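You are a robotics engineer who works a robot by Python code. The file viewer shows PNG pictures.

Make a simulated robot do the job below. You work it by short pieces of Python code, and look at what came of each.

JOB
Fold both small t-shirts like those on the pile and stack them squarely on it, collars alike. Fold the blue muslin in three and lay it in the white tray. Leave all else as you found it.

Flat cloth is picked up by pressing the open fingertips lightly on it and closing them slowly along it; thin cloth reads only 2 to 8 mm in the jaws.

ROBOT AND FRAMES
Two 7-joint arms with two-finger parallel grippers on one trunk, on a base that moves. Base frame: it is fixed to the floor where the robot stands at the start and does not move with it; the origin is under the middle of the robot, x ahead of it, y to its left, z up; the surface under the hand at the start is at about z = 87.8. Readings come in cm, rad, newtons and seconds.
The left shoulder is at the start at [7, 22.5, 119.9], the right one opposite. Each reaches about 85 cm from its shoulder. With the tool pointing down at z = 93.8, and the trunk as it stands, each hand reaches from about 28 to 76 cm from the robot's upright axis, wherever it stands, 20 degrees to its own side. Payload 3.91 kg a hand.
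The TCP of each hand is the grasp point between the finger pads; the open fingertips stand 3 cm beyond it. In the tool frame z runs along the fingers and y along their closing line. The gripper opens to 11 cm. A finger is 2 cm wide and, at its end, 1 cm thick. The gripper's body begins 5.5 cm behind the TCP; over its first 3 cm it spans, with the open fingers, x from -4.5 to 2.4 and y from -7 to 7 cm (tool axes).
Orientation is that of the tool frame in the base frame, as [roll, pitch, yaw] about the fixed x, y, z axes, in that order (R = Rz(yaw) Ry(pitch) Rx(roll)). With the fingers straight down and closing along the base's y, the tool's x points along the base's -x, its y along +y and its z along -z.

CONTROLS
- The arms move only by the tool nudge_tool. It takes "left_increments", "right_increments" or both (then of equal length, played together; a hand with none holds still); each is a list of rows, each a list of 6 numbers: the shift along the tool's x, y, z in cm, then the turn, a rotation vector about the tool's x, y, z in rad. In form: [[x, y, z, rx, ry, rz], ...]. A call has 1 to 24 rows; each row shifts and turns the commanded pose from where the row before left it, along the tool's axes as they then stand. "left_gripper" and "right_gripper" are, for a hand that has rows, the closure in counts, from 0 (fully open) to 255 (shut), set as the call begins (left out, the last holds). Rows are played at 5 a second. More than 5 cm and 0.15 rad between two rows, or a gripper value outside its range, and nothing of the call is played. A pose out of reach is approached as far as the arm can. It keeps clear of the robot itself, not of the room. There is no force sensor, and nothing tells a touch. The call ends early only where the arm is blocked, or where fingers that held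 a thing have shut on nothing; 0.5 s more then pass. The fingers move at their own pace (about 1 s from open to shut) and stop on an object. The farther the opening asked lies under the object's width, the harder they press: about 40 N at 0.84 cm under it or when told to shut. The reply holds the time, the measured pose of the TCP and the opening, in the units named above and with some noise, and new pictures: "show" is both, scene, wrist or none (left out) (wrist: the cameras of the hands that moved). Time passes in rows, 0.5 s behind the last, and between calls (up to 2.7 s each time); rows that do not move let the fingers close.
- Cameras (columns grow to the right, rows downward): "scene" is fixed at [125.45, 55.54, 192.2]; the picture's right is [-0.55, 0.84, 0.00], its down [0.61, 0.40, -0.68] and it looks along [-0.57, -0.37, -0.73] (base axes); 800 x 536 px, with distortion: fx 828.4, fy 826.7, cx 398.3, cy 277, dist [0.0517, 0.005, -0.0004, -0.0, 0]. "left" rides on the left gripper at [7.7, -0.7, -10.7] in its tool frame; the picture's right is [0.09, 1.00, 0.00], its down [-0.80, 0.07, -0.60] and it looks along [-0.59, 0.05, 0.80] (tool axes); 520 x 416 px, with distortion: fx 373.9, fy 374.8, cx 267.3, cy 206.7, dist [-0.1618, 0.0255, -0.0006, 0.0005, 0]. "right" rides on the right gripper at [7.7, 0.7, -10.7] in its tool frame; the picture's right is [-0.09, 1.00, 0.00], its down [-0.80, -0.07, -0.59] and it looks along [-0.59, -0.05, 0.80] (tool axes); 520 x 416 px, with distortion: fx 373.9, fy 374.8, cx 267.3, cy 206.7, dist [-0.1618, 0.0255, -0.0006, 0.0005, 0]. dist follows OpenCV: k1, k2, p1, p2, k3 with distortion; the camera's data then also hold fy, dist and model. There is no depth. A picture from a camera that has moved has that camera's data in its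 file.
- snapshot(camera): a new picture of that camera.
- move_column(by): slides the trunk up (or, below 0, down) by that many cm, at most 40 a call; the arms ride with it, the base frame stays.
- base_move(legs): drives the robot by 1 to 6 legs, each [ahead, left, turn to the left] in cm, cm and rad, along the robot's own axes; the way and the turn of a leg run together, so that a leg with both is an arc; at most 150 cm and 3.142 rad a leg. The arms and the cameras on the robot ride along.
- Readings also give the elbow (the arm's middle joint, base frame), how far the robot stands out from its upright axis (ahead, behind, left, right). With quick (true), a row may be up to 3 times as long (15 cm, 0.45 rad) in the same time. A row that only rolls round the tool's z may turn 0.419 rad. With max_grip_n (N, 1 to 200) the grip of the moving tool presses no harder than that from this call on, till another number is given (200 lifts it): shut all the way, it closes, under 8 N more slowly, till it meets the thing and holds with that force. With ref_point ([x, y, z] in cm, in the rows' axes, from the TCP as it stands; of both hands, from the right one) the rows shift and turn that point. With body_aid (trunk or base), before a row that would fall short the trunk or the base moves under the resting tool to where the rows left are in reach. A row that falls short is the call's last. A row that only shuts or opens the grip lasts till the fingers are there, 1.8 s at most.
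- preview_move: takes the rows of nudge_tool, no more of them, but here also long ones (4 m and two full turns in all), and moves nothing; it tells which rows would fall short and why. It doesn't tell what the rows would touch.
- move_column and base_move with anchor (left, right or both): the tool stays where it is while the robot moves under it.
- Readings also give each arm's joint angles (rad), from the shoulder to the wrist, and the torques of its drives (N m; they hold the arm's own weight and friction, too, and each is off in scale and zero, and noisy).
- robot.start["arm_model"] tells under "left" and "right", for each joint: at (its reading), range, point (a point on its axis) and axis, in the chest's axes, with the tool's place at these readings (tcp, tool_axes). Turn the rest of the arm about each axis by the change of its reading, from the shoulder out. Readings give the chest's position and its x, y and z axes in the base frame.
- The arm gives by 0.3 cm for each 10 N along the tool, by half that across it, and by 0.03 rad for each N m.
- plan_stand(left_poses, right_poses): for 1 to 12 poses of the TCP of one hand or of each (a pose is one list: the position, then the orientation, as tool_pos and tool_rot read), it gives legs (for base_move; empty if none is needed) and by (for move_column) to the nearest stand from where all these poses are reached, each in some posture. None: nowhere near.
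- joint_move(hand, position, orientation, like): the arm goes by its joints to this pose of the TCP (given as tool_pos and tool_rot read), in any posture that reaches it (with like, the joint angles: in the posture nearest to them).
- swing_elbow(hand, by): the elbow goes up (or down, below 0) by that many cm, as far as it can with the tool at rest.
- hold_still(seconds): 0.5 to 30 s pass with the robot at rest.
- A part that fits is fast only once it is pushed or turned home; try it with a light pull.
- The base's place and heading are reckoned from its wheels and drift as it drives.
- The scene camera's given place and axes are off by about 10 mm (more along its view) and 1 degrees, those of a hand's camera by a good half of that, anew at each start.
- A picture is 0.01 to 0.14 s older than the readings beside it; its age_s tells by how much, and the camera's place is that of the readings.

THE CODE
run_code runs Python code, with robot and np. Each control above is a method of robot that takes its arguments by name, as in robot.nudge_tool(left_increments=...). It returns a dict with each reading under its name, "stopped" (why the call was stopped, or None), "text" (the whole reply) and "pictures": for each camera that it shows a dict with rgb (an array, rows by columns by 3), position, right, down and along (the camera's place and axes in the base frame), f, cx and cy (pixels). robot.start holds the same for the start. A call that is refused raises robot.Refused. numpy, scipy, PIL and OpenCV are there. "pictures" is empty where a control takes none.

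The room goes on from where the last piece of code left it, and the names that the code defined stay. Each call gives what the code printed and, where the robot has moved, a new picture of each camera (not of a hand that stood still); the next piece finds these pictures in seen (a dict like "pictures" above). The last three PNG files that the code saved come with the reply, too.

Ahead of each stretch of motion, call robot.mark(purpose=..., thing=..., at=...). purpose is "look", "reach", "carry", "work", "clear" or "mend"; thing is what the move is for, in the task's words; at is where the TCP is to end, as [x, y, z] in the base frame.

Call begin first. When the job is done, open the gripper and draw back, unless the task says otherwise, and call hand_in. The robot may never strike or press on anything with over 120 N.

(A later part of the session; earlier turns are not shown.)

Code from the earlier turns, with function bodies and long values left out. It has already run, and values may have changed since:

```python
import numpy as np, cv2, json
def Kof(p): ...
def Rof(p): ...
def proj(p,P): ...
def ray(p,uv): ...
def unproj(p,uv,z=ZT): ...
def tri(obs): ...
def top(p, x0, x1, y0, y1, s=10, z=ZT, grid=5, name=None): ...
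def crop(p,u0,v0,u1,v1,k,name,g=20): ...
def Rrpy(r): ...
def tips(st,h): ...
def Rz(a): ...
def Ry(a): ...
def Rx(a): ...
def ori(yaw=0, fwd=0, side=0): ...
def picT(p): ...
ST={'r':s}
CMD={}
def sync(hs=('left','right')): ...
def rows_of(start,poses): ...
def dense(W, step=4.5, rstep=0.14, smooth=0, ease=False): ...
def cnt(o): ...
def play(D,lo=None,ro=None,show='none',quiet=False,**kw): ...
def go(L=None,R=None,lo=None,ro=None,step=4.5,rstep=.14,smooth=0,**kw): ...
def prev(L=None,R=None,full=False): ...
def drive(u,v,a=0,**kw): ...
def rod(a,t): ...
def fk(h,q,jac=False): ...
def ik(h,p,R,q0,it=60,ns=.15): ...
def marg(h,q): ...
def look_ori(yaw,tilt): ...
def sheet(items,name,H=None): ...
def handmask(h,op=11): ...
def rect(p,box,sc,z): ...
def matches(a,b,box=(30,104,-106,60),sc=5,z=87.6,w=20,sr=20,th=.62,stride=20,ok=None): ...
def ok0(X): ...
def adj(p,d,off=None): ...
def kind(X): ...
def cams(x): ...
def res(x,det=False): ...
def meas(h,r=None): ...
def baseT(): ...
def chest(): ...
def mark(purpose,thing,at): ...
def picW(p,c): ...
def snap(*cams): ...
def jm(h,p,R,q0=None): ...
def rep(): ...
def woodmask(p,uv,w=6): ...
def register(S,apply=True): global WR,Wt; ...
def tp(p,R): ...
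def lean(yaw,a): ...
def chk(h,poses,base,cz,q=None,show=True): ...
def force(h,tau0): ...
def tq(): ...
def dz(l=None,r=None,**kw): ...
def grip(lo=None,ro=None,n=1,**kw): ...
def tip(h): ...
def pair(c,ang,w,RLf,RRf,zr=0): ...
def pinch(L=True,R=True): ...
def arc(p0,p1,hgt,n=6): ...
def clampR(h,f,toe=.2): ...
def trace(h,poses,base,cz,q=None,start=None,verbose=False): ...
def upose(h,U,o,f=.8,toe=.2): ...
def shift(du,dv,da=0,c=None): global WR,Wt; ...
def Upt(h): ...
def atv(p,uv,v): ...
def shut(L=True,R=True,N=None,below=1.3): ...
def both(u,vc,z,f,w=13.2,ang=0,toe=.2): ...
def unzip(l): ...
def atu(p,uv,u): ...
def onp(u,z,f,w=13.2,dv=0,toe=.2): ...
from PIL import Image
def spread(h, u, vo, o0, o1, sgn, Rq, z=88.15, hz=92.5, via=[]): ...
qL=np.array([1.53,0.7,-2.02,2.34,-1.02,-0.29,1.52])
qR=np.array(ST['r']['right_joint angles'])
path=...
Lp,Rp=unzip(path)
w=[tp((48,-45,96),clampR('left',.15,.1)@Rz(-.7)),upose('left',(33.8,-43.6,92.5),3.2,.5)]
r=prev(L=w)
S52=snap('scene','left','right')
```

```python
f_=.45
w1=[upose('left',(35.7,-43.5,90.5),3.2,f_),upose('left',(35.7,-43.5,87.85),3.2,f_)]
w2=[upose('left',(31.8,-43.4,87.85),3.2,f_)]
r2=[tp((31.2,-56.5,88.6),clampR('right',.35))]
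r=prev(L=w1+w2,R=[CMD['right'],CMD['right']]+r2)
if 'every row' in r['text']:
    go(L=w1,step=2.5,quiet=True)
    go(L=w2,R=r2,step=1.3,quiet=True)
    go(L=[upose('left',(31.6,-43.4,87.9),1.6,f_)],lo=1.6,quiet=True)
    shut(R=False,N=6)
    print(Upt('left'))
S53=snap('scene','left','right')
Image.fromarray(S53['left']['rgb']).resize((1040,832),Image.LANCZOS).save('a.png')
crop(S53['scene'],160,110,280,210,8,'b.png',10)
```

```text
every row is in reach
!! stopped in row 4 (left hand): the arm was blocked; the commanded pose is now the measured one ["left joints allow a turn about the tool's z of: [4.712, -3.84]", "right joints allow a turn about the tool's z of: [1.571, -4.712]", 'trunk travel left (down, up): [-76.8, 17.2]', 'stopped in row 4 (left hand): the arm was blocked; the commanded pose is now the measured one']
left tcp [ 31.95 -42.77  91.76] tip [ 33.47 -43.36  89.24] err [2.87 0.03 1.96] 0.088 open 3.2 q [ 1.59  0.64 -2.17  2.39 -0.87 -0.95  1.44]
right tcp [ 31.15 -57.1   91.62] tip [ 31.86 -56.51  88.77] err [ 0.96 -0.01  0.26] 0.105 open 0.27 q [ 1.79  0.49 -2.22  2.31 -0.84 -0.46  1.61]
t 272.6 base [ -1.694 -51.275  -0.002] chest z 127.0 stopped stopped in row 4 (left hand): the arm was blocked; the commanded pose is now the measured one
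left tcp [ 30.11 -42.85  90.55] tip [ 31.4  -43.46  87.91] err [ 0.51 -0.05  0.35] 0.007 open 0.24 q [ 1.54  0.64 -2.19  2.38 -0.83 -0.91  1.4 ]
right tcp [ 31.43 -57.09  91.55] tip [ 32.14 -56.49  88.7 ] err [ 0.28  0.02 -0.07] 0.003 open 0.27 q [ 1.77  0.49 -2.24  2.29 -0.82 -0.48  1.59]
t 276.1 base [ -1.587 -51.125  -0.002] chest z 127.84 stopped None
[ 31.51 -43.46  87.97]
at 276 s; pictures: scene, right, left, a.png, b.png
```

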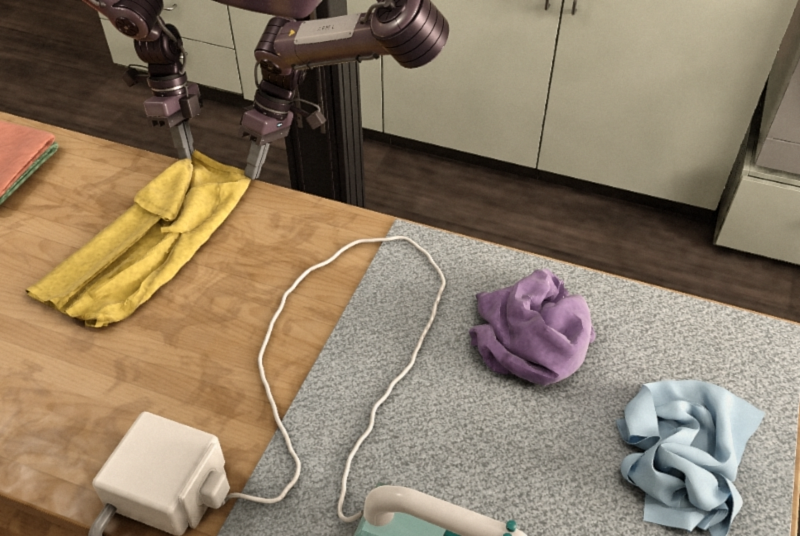

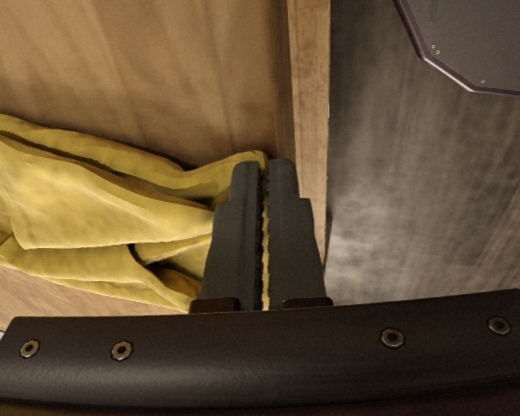

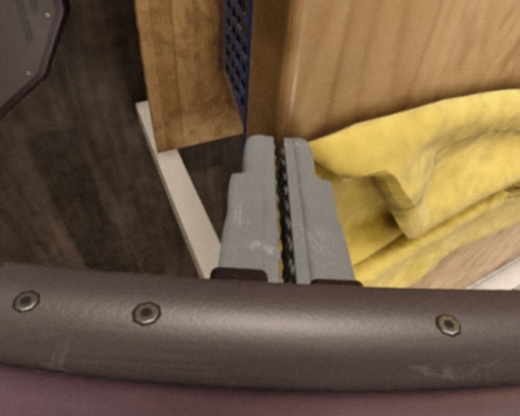

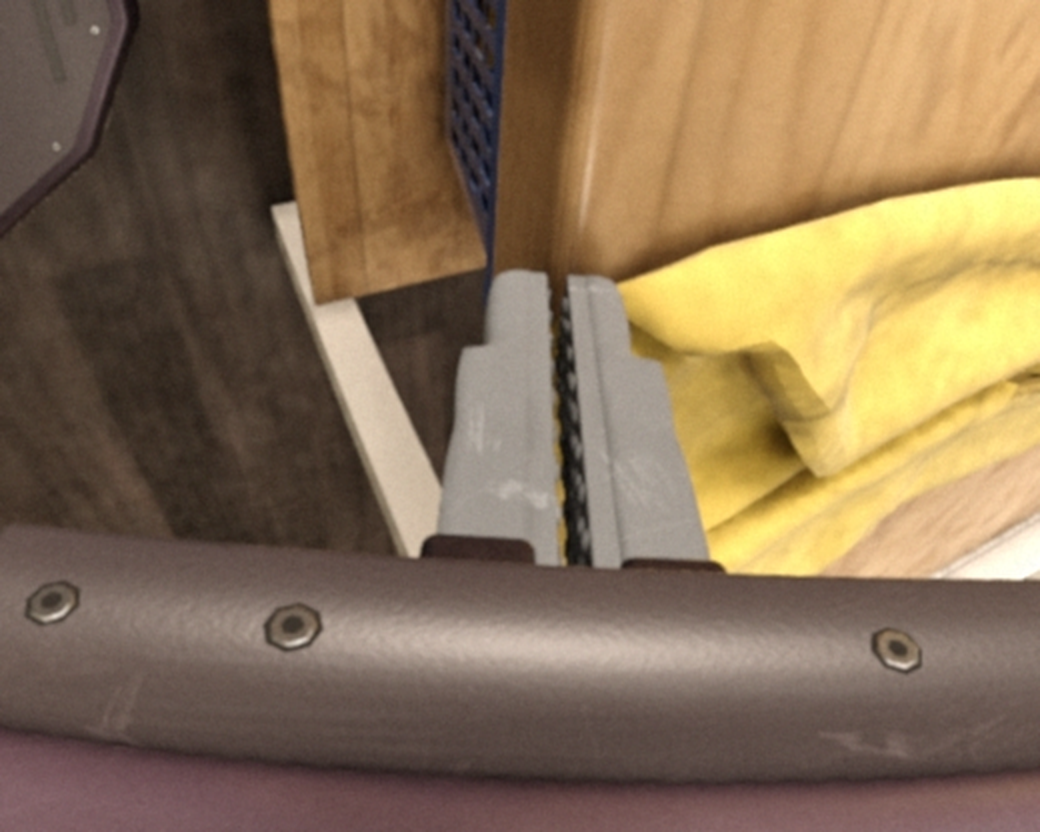

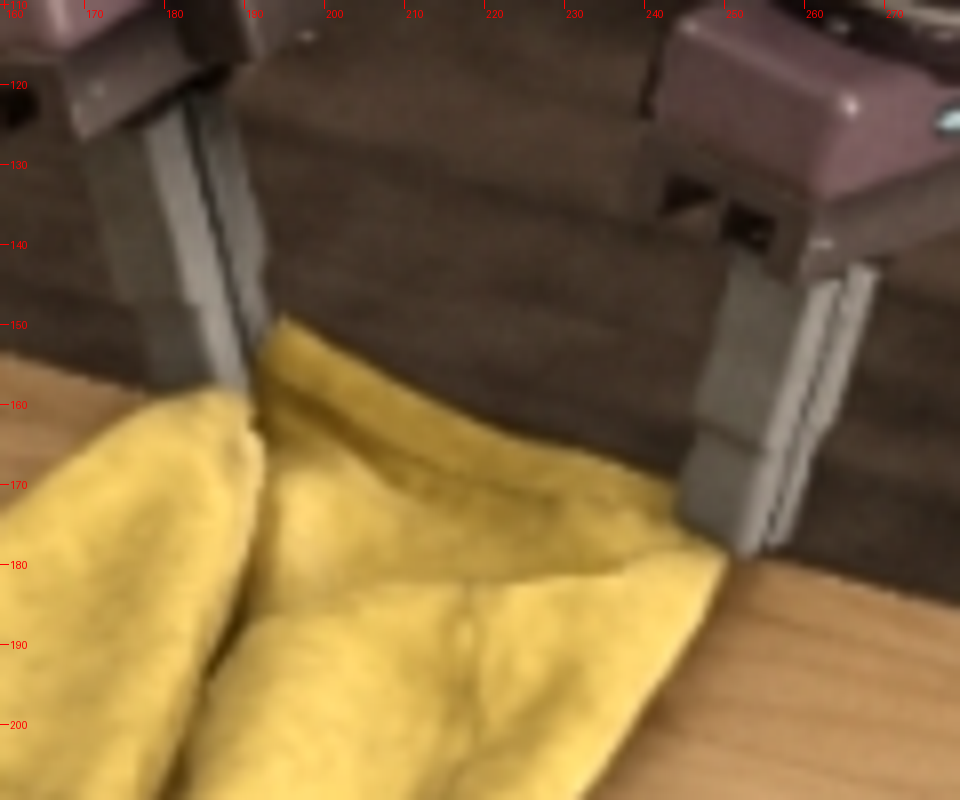

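```python
class Stop(Exception): pass
def G(*a,**k):
    k.setdefault('quiet',True)
    if not go(*a,**k): raise Stop('move ended early')
def two(u,vc,z,f,du=0,dzr=0,w=13.0,ang=0,toe=.2):
    l,r=both(u,vc,z,f,w,ang,toe); return l,(r[0]+[du,0,dzr],r[1])
mark('work','yellow t-shirt: fold in half',(29,-43,111))
path=[two(30.8,-50,90,.35,1.0,-.3),two(29.5,-49.7,98,.15,.6,-1.2),two(29,-49.5,108.5,0,.2,-1.6)]
Lp,Rp=unzip(path)
r=prev(Lp,Rp)
if 'every row' in r['text']:
    G(Lp,Rp,0,0,step=[1.5,2.5,2.5],smooth=1,max_grip_n=30)
rep()
S54=snap('scene','left','right')
crop(S54['scene'],40,20,340,340,4,'a.png')
sheet([S54['left']['rgb'],S54['right']['rgb']],'b.png')
top(S54['scene'],26,80,-70,-34,s=16,z=88.3,name='c.png')
```

```text
every row is in reach
!! stopped in row 3 (left hand): the held thing left the tool; the commanded pose is now the measured one ["left joints allow a turn about the tool's z of: [4.712, -1.396]", "right joints allow a turn about the tool's z of: [1.396, -4.887]", 'trunk travel left (down, up): [-77.4, 16.6]', 'stopped in row 3 (left hand): the held thing left the tool; the commanded pose is now the measured one']
left tcp [ 29.81 -42.9   94.76] tip [ 30.66 -43.5   91.95] err [  0.81  -0.49 -16.68] 0.293 open 0.0 q [ 1.68  0.66 -2.05  2.43 -1.04 -0.56  1.6 ]
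right tcp [ 30.77 -57.07  94.2 ] tip [ 31.63 -56.47  91.39] err [  1.57  -0.48 -15.64] 0.3 open 0.27 q [ 1.83  0.49 -2.2   2.38 -0.89 -0.52  1.68]
t 277.3 base [ -1.597 -51.123  -0.002] chest z 127.83 stopped stopped in row 3 (left hand): the held thing left the tool; the commanded pose is now the measured one
Traceback (most recent call last):
  File "code93", line 12, in <module>
    G(Lp,Rp,0,0,step=[1.5,2.5,2.5],smooth=1,max_grip_n=30)
    ~^^^^^^^^^^^^^^^^^^^^^^^^^^^^^^^^^^^^^^^^^^^^^^^^^^^^^
  File "code93", line 4, in G
    if not go(*a,**k): raise Stop('move ended early')
                       ^^^^^^^^^^^^^^^^^^^^^^^^^^^^^^
Stop: move ended early
at 277 s; pictures: scene, right, left
```

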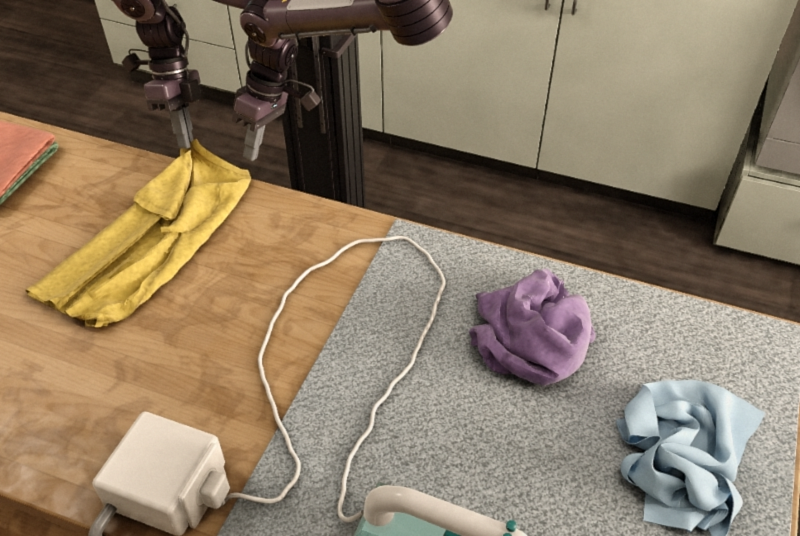

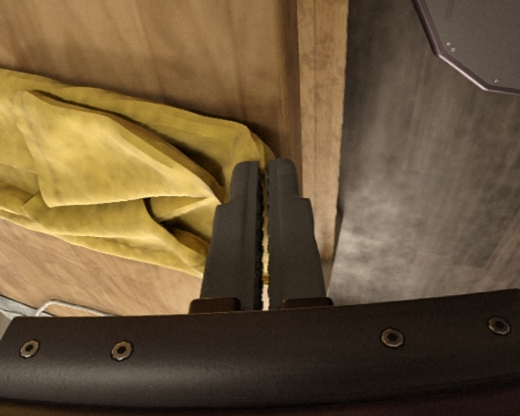

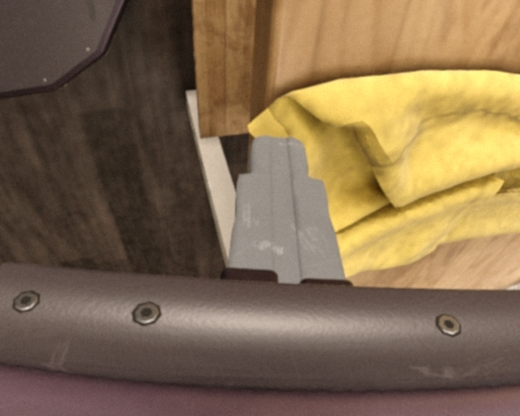

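```python
S54=snap('scene','left')
Image.fromarray(S54['left']['rgb']).resize((1040,832),Image.LANCZOS).save('a.png')
crop(S54['scene'],160,110,280,210,8,'b.png',10)
print(tri([(S54['left'],(248,127)),(S54['scene'],(248,170))]))
print(unproj(S54['left'],np.array([(281,10),(277,50),(274,80)],float),87.8).round(2))
for z in (88.4,89,89.6): print(z,unproj(S54['left'],np.array([(248,127),(282,94),(330,80),(325,124),(364,122)],float),z).round(1)[:,:2].tolist())
```

```text
(array([ 30.49283457, -44.04618382,  88.39129915]), [0.27898924590050744, 0.27898924590050317])
[[ 31.81 -39.11  87.8 ]
 [ 31.81 -40.86  87.8 ]
 [ 31.81 -42.33  87.8 ]]
88.4 [[30.5, -44.4], [32.1, -42.7], [34.3, -42.2], [34.6, -44.7], [36.9, -44.8]]
89 [[30.4, -43.9], [31.8, -42.4], [34.0, -41.8], [34.2, -44.2], [36.5, -44.4]]
89.6 [[30.2, -43.5], [31.6, -42.0], [33.7, -41.5], [33.9, -43.8], [36.0, -43.9]]
at 277 s; pictures: a.png, b.png
```

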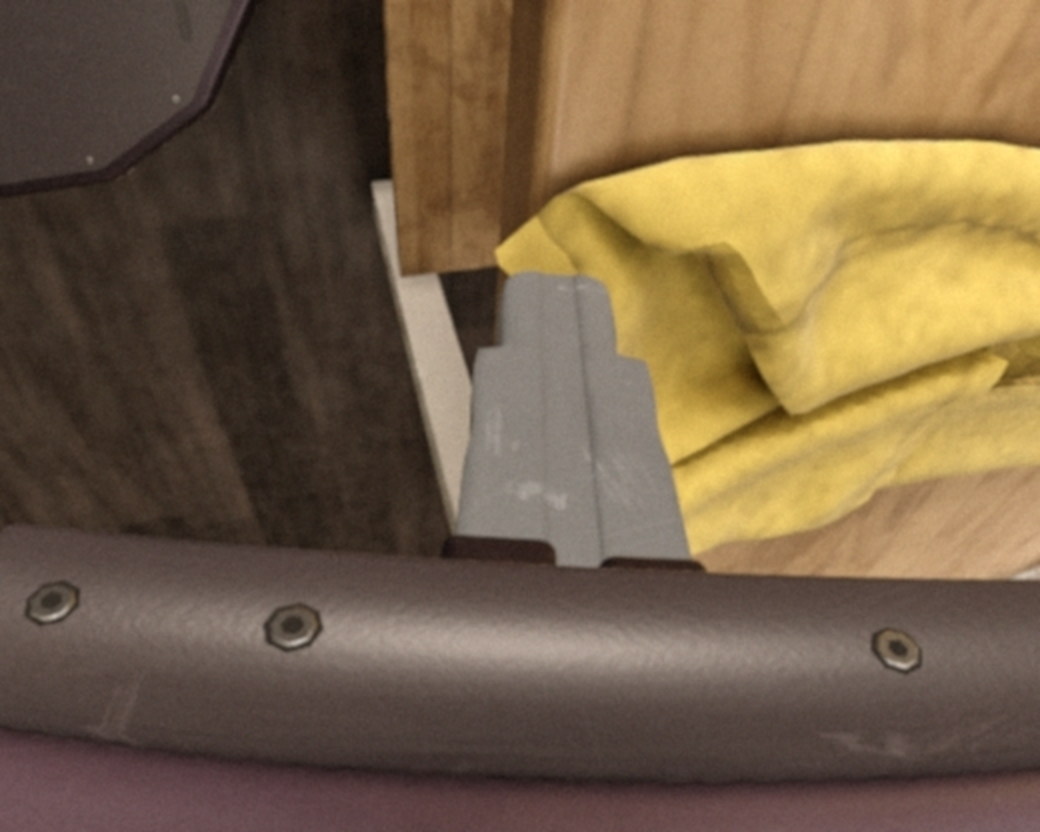

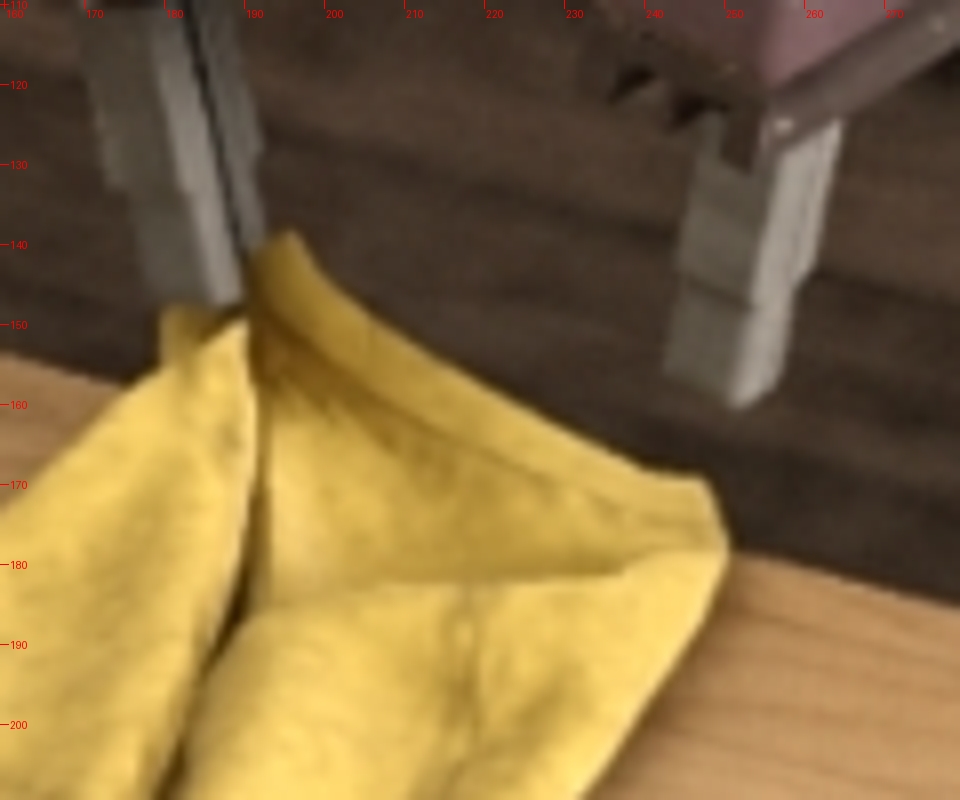

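```python
mark('mend','yellow t-shirt left shoulder',(30,-43,90.2))
f_=.45
w0=[upose('left',(34.2,-43.8,92.6),5,f_)]
w1=[upose('left',(34.2,-43.8,87.85),5,f_)]
r1=[tp((30.8,-56.5,88.8),clampR('right',.33))]
w2=[upose('left',(32.0,-43.7,87.85),5,f_)]
r2=[tp((29.6,-56.5,88.4),clampR('right',.35))]
r=prev(L=w0+w1+w2,R=[CMD['right']]+r1+r2)
if 'every row' in r['text']:
    G(L=w0,lo=5,step=1,max_grip_n=200)
    G(L=w1,R=r1,step=2)
    G(L=w2,R=r2,step=1.1)
    rep();print(Upt('left'))
S55=snap('scene','left')
Image.fromarray(S55['left']['rgb']).resize((1040,832),Image.LANCZOS).save('a.png')
crop(S55['scene'],160,110,280,210,8,'b.png',10)
```

```text
every row is in reach
left tcp [ 28.66 -43.14  89.71] tip [ 29.99 -43.75  87.09] err [ 0.19 -0.04  0.3 ] 0.019 open 5.07 q [ 1.5   0.6  -2.21  2.38 -0.83 -0.98  1.44]
right tcp [ 28.6  -57.1   91.19] tip [ 29.6  -56.49  88.43] err [ 0.01 -0.01  0.03] 0.006 open 0.27 q [ 1.68  0.46 -2.22  2.38 -0.9  -0.72  1.66]
t 280.4 base [ -1.587 -51.125  -0.002] chest z 127.69 stopped None
[ 32.25 -43.74  88.23]
at 281 s; pictures: scene, right, left, a.png, b.png
```

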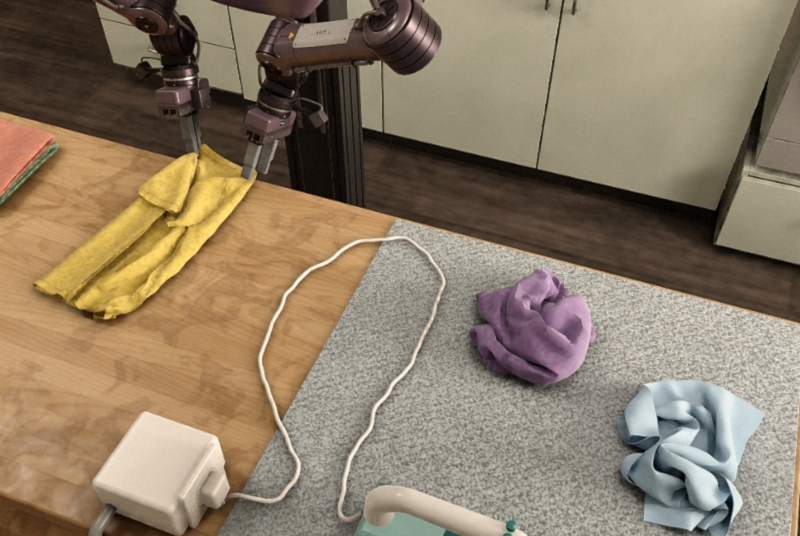

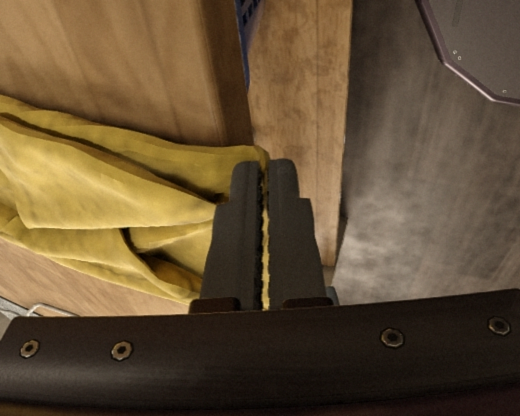

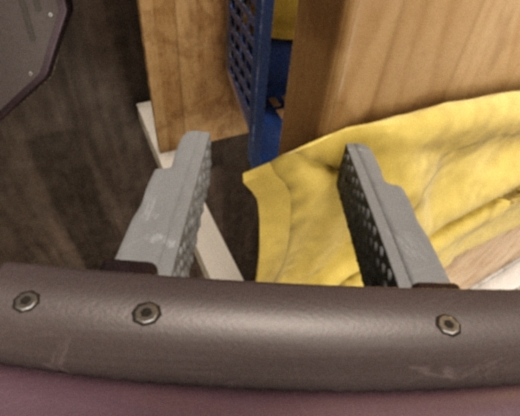

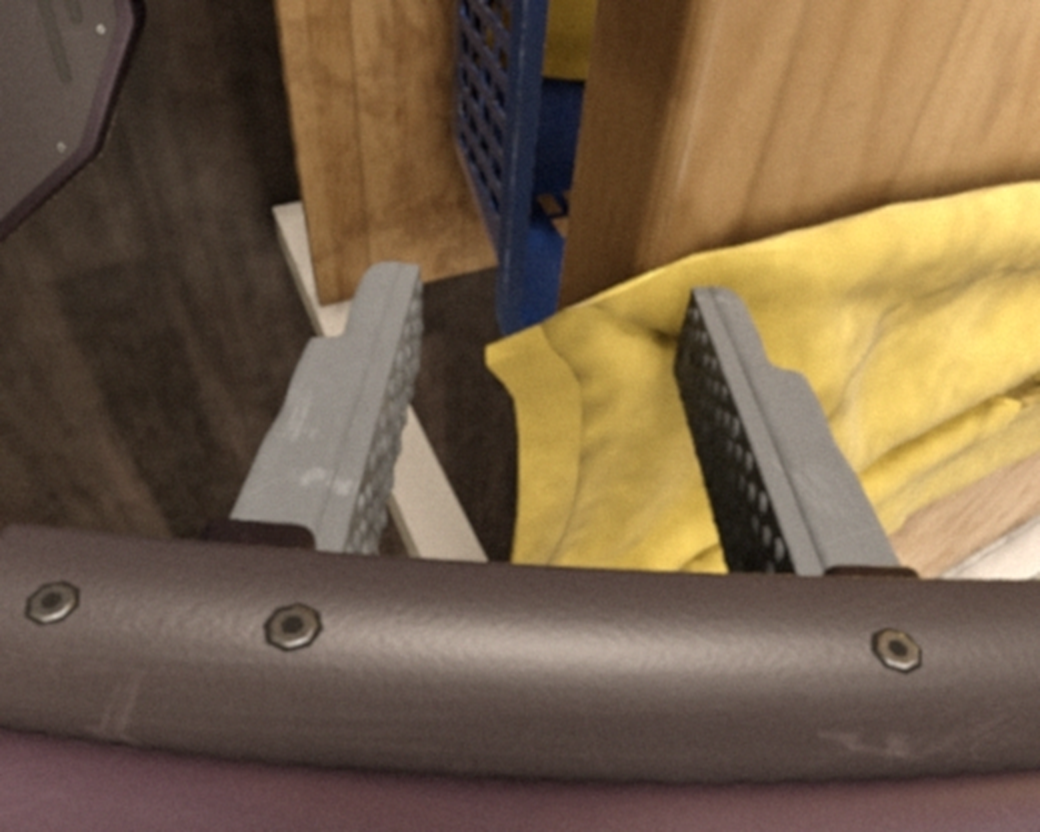

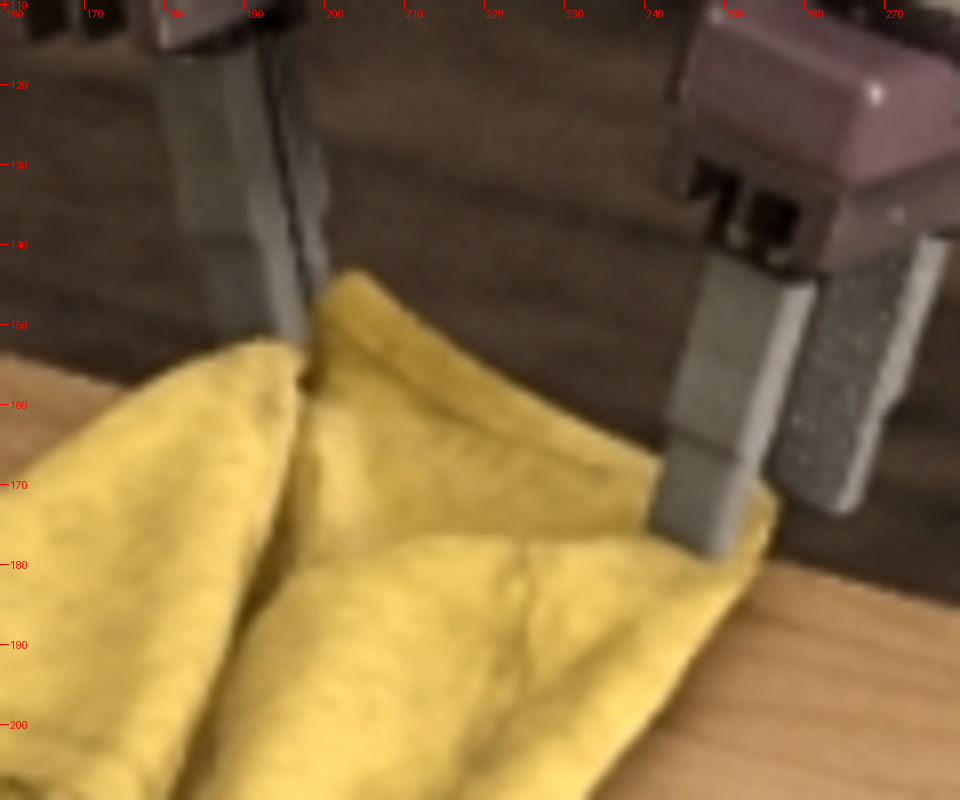

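```python
G(L=[upose('left',(31.8,-43.7,87.95),3.3,f_),upose('left',(31.7,-43.7,88.0),1.6,f_)],lo=1.6,step=.9)
shut(R=False,N=6)
S56=snap('scene','left')
Image.fromarray(S56['left']['rgb']).resize((1040,832),Image.LANCZOS).save('a.png')
crop(S56['scene'],160,110,280,210,8,'b.png',10)
```

```text
left tcp [ 29.76 -43.13  90.53] tip [ 31.06 -43.73  87.9 ] err [ 0.05 -0.03  0.23] 0.01 open 1.7 q [ 1.53  0.61 -2.17  2.38 -0.87 -0.92  1.45]
right tcp [ 28.61 -57.13  91.18] tip [ 29.6  -56.52  88.42] err [ 0.02 -0.03  0.02] 0.006 open 0.27 q [ 1.68  0.46 -2.22  2.38 -0.9  -0.72  1.66]
t 282.7 base [ -1.597 -51.123  -0.002] chest z 127.69 stopped None
at 283 s; pictures: scene, left, a.png, b.png
```

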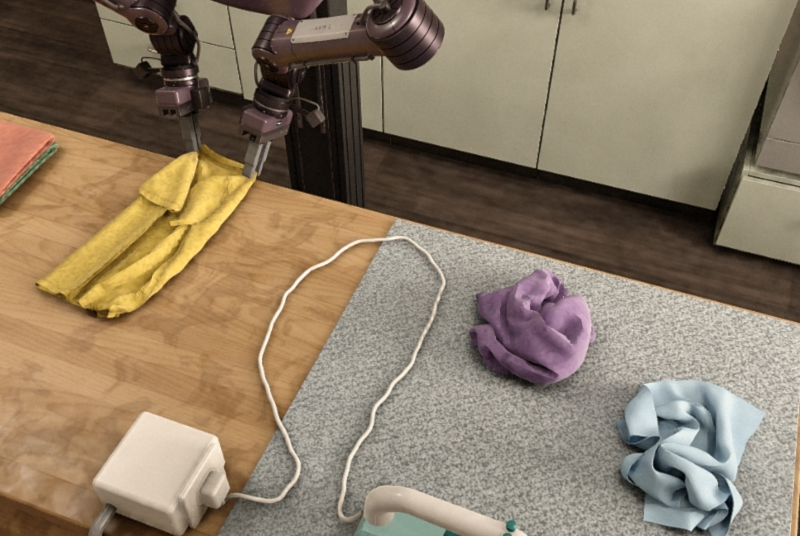

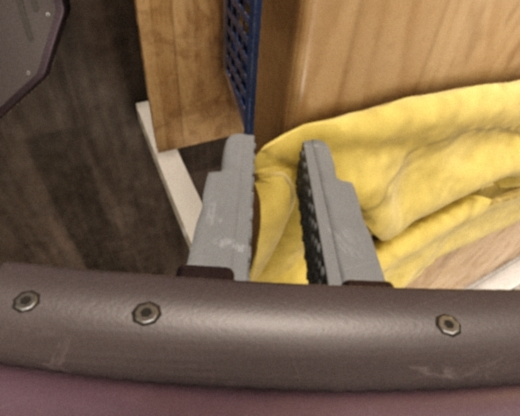

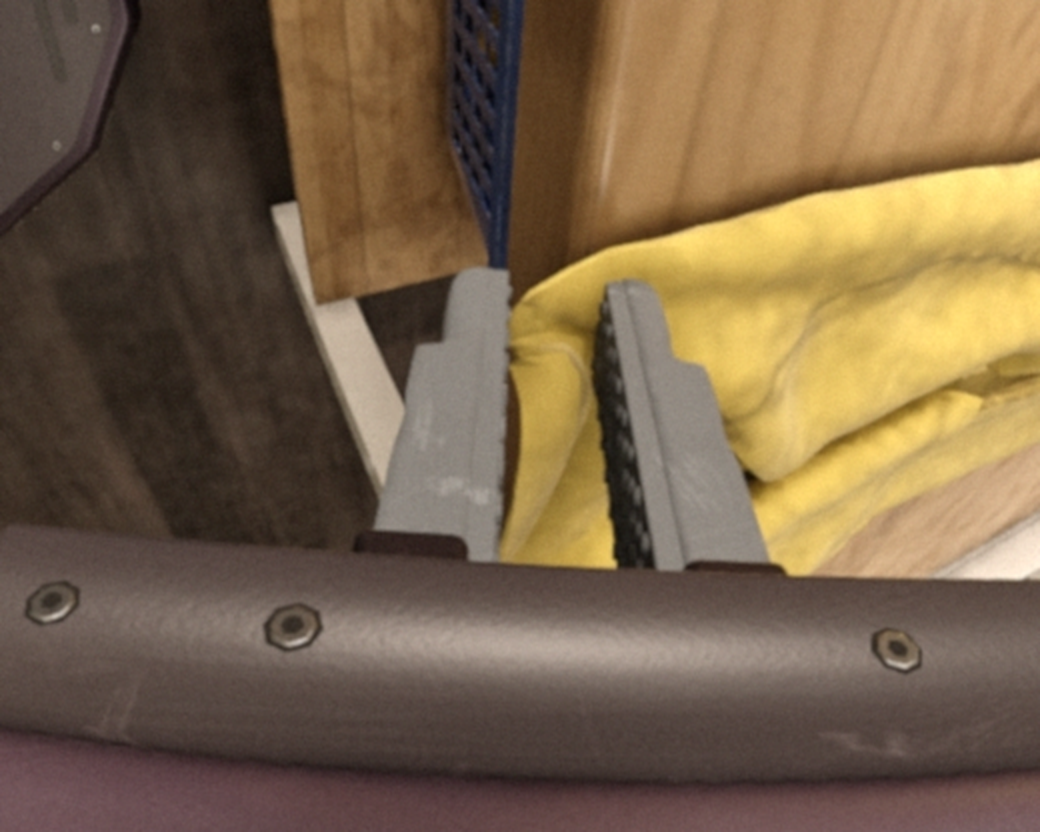

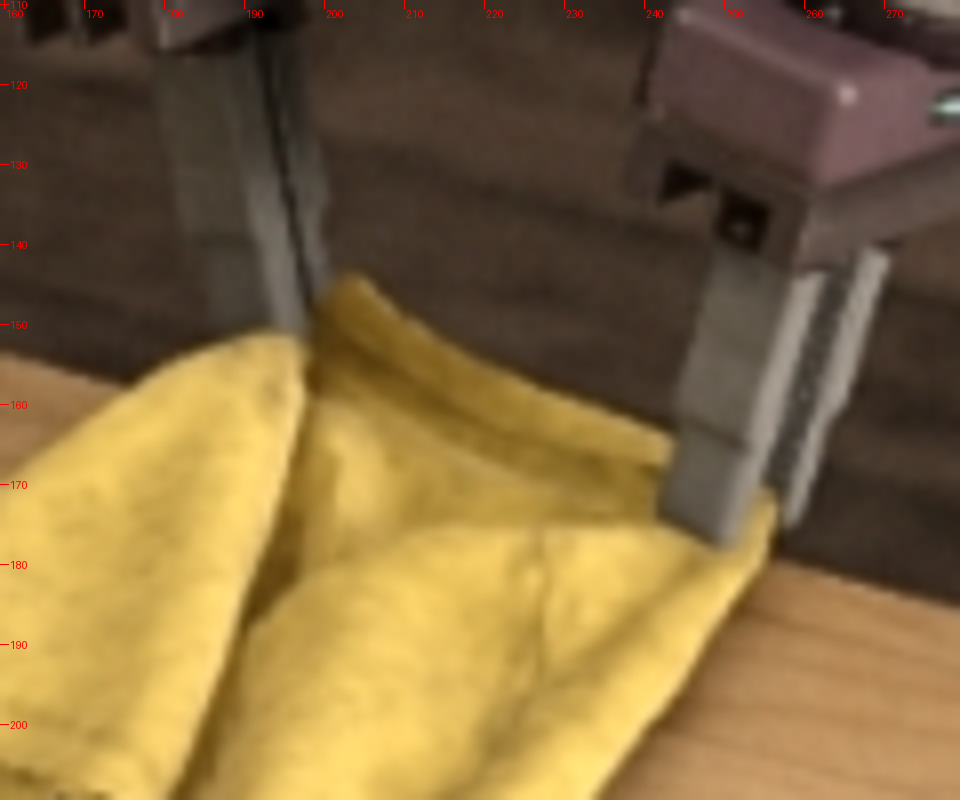

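```python
shut(R=False,N=30)
S56=snap('scene','left')
Image.fromarray(S56['left']['rgb']).resize((1040,832),Image.LANCZOS).save('a.png')
crop(S56['scene'],160,110,280,210,8,'b.png',10)
top(S56['scene'],26,80,-70,-34,s=16,z=88.3,name='c.png')
```

```text
left tcp [ 29.96 -43.14  90.88] tip [ 31.29 -43.74  88.26] err [ 0.26 -0.03  0.58] 0.021 open 0.44 q [ 1.53  0.62 -2.17  2.38 -0.88 -0.93  1.46]
right tcp [ 28.61 -57.12  91.16] tip [ 29.6  -56.51  88.39] err [ 0.02 -0.02 -0.  ] 0.008 open 0.27 q [ 1.68  0.46 -2.22  2.37 -0.9  -0.72  1.66]
t 283.8 base [ -1.585 -51.115  -0.002] chest z 127.71 stopped None
at 284 s; pictures: scene, left, a.png, b.png, c.png
```

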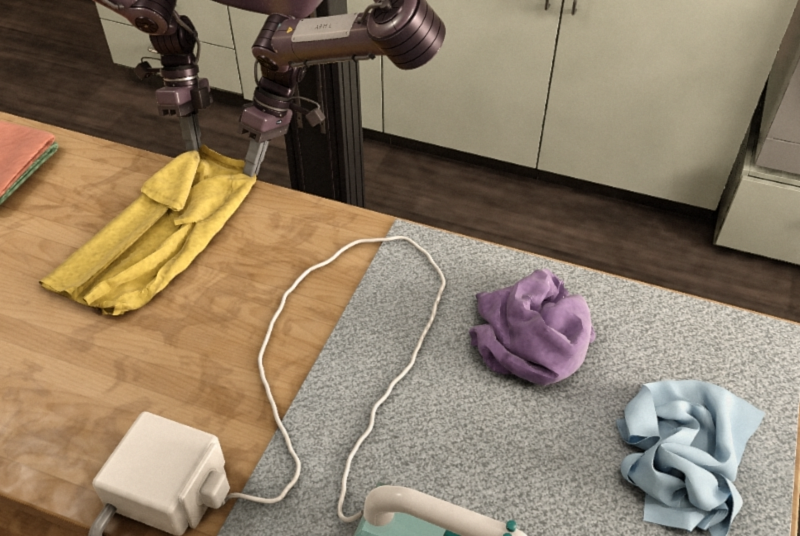

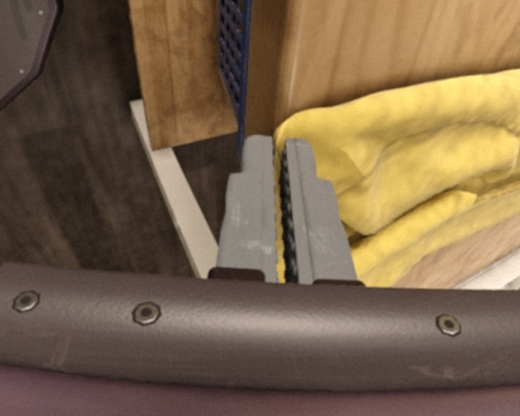

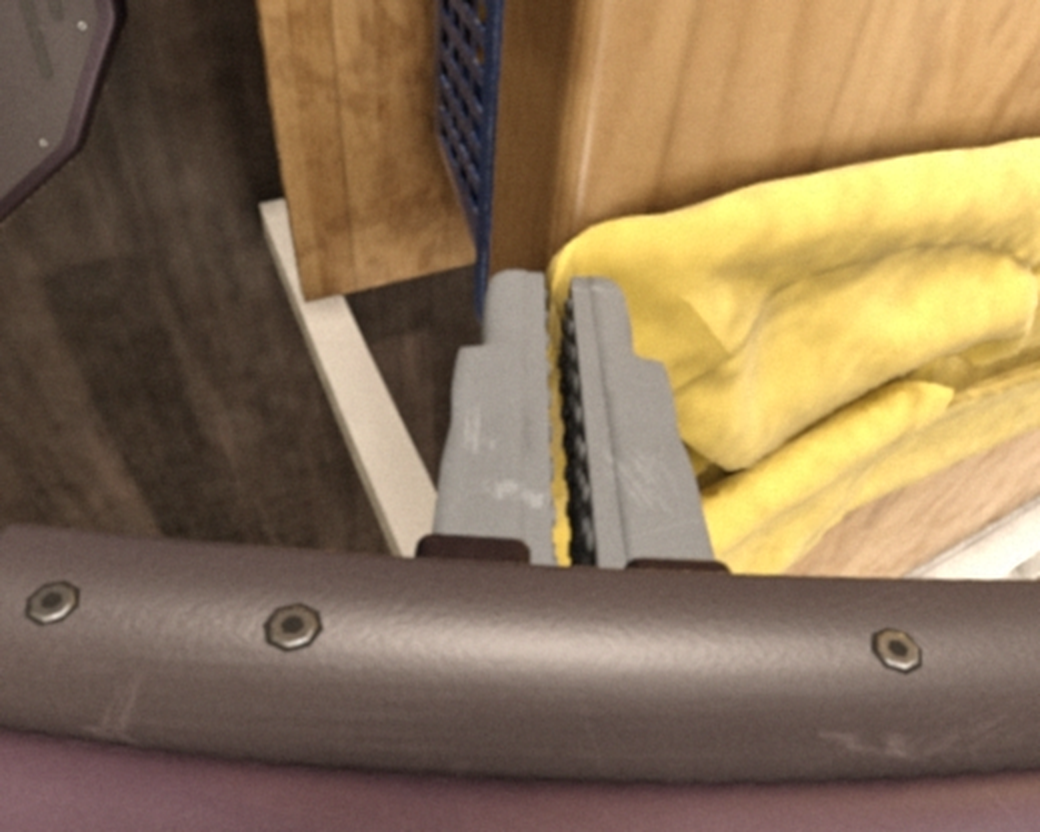

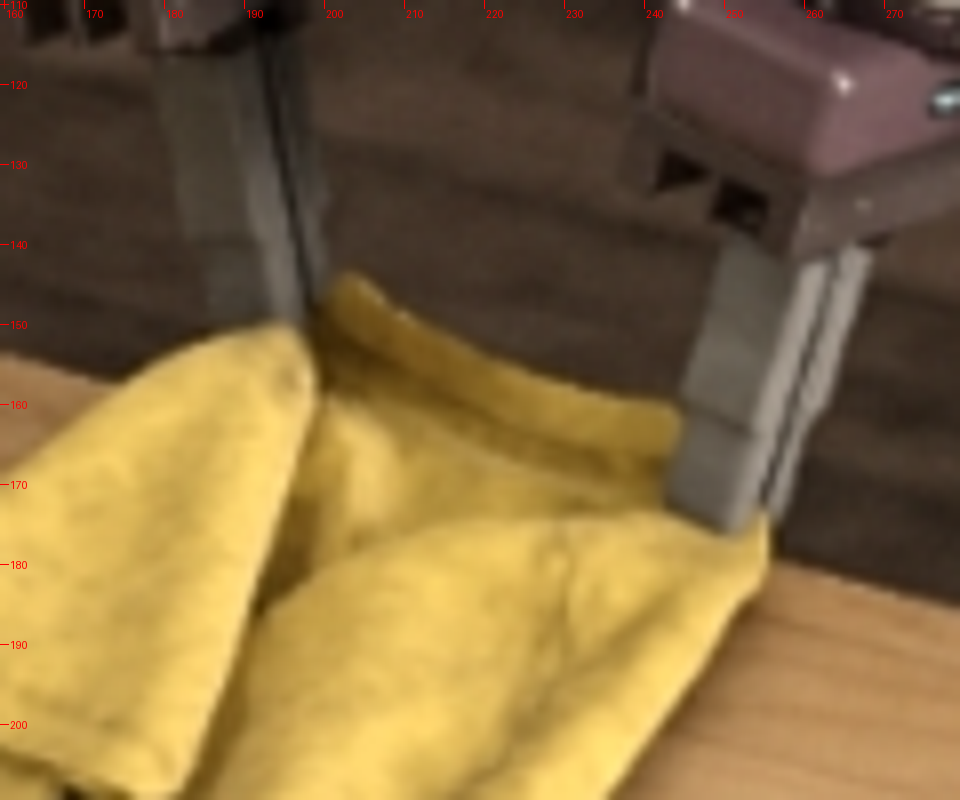

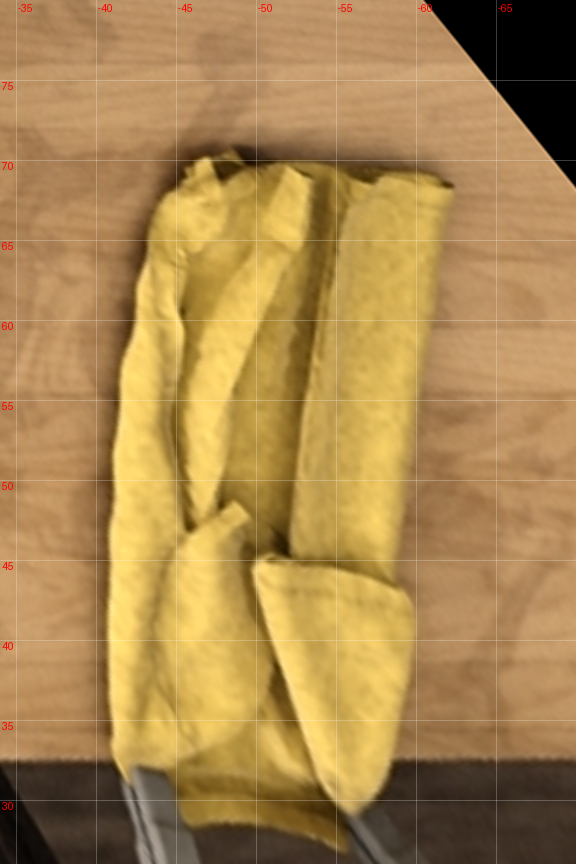

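```python
mark('work','yellow t-shirt: fold in half',(29,-43,110))
path=[two(30.6,-50,90,.35,-.8,-.2),two(29.5,-49.7,98,.15,-.2,0),two(29,-49.4,107,0,0,0)]
Lp,Rp=unzip(path)
r=prev(Lp,Rp)
if 'every row' in r['text']:
    G(Lp,Rp,0,0,step=[1.5,2.5,2.5],smooth=1,max_grip_n=30)
rep()
S57=snap('scene','left','right')
crop(S57['scene'],40,20,340,340,4,'a.png')
sheet([S57['left']['rgb'],S57['right']['rgb']],'b.png')
top(S57['scene'],26,80,-70,-34,s=16,z=88.3,name='c.png')
```

```text
every row is in reach
left tcp [ 29.01 -42.38 110.  ] tip [ 29.01 -42.97 107.06] err [ 0.01 -0.08  0.06] 0.002 open 0.31 q [ 2.02  0.8  -1.66  2.45 -1.27  0.35  1.73]
right tcp [ 28.95 -56.49 109.94] tip [ 28.95 -55.89 107.  ] err [-0.05  0.01 -0.  ] 0.002 open 0.27 q [ 2.09  0.67 -1.74  2.41 -1.16  0.35  1.82]
t 286.9 base [ -1.597 -51.123  -0.002] chest z 127.78 stopped None
at 287 s; pictures: scene, right, left, a.png, b.png, c.png
```

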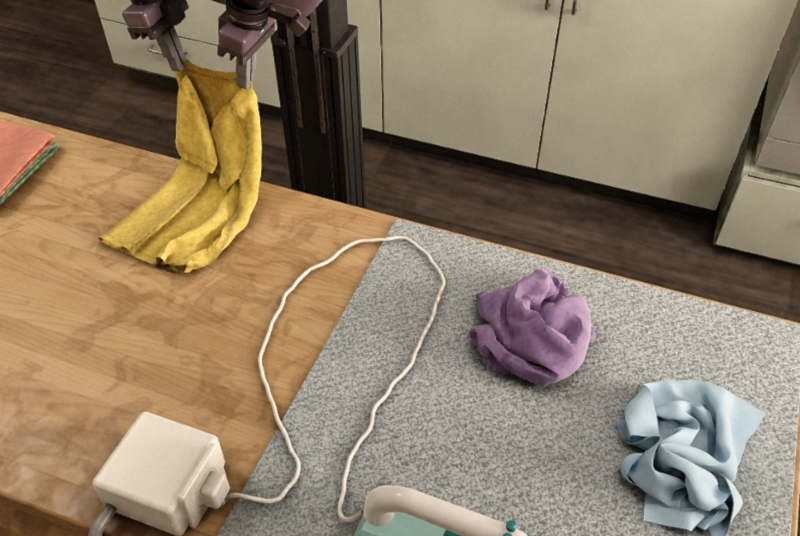

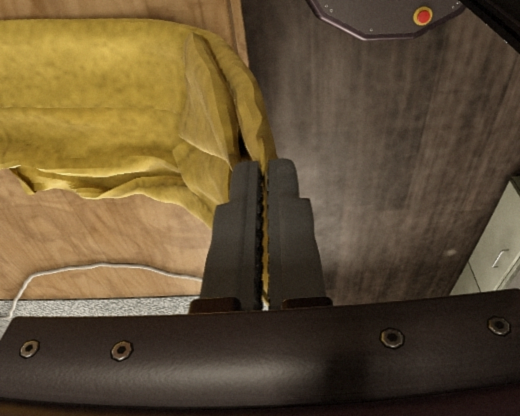

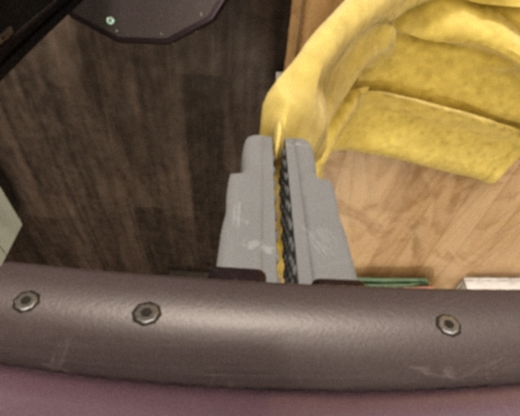

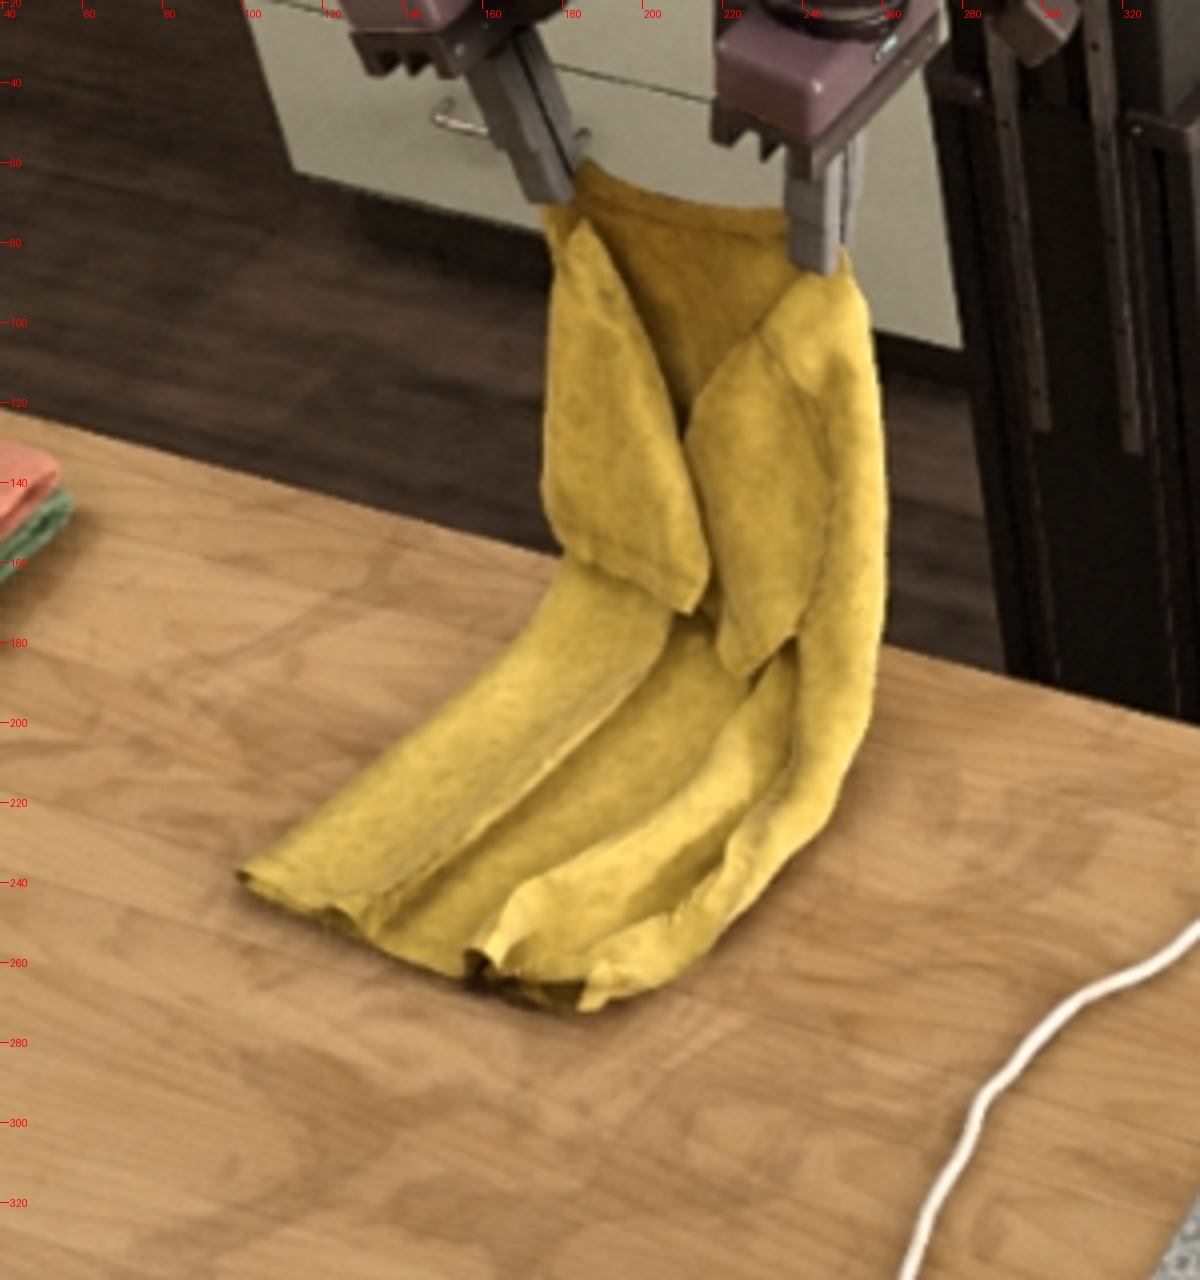

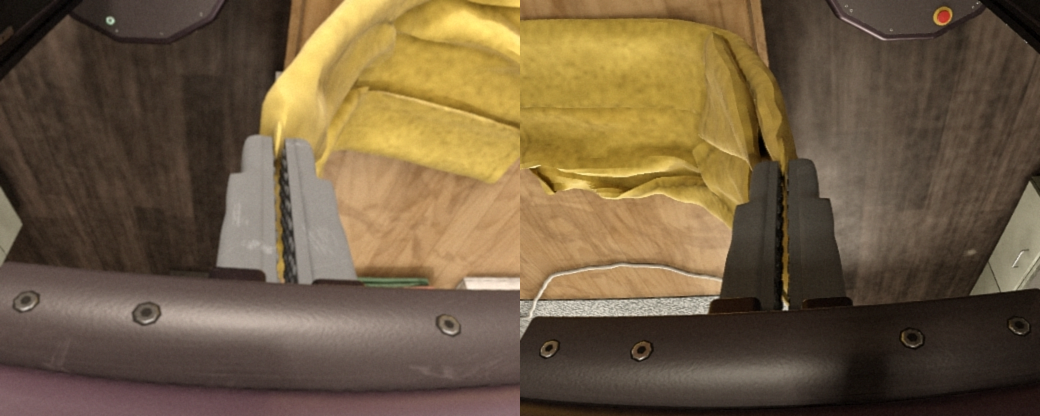

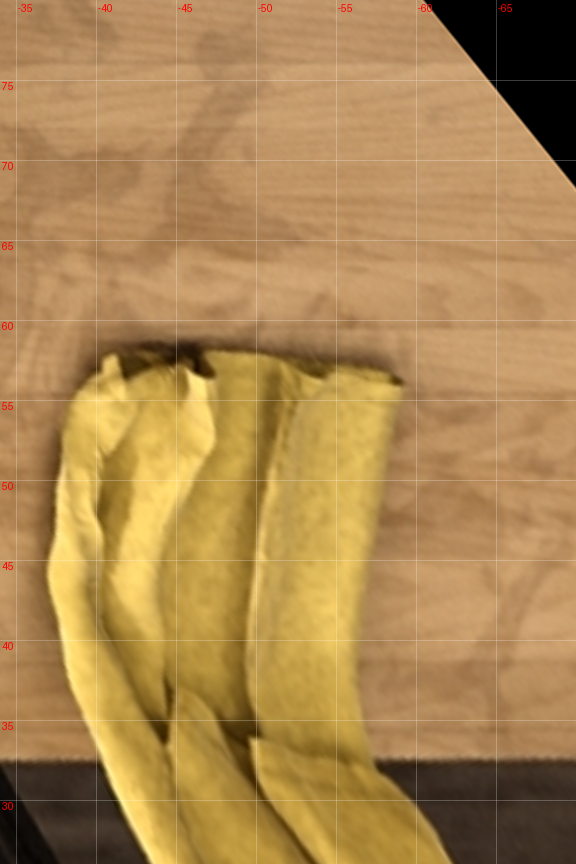

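```python
path=[two(35,-48.6,106.8,-.05,ang=-.03),two(41.2,-48.2,106.6,-.15,ang=-.06),two(47.2,-48.3,104.4,-.25,ang=-.09),two(52,-48.6,100.4,-.3,ang=-.1),two(54.7,-48.9,95.5,-.32,ang=-.1),two(55.2,-49,91.5,-.32,ang=-.1)]
Lp,Rp=unzip(path)
r=prev(Lp,Rp)
mark('work','yellow t-shirt: fold in half',(56,-42,94))
if 'every row' in r['text']:
    G(Lp,Rp,step=2.6,smooth=1)
rep()
S58=snap('scene','left','right')
crop(S58['scene'],60,100,300,320,5,'a.png')
sheet([S58['left']['rgb'],S58['right']['rgb']],'b.png')
```

```text
every row is in reach
left tcp [ 56.84 -42.    94.33] tip [ 55.86 -42.5   91.54] err [0.01 0.03 0.04] 0.002 open 0.31 q [ 1.64 -0.06 -2.45  0.65 -1.14  1.08  0.72]
right tcp [ 55.45 -56.09  94.29] tip [ 54.6  -55.41  91.5 ] err [ 0.04  0.06 -0.  ] 0.004 open 0.27 q [ 1.66  0.04 -2.24  0.84 -1.09  0.86  1.03]
t 291.0 base [ -1.597 -51.123  -0.002] chest z 127.93 stopped None
at 291 s; pictures: scene, right, left, a.png, b.png
```

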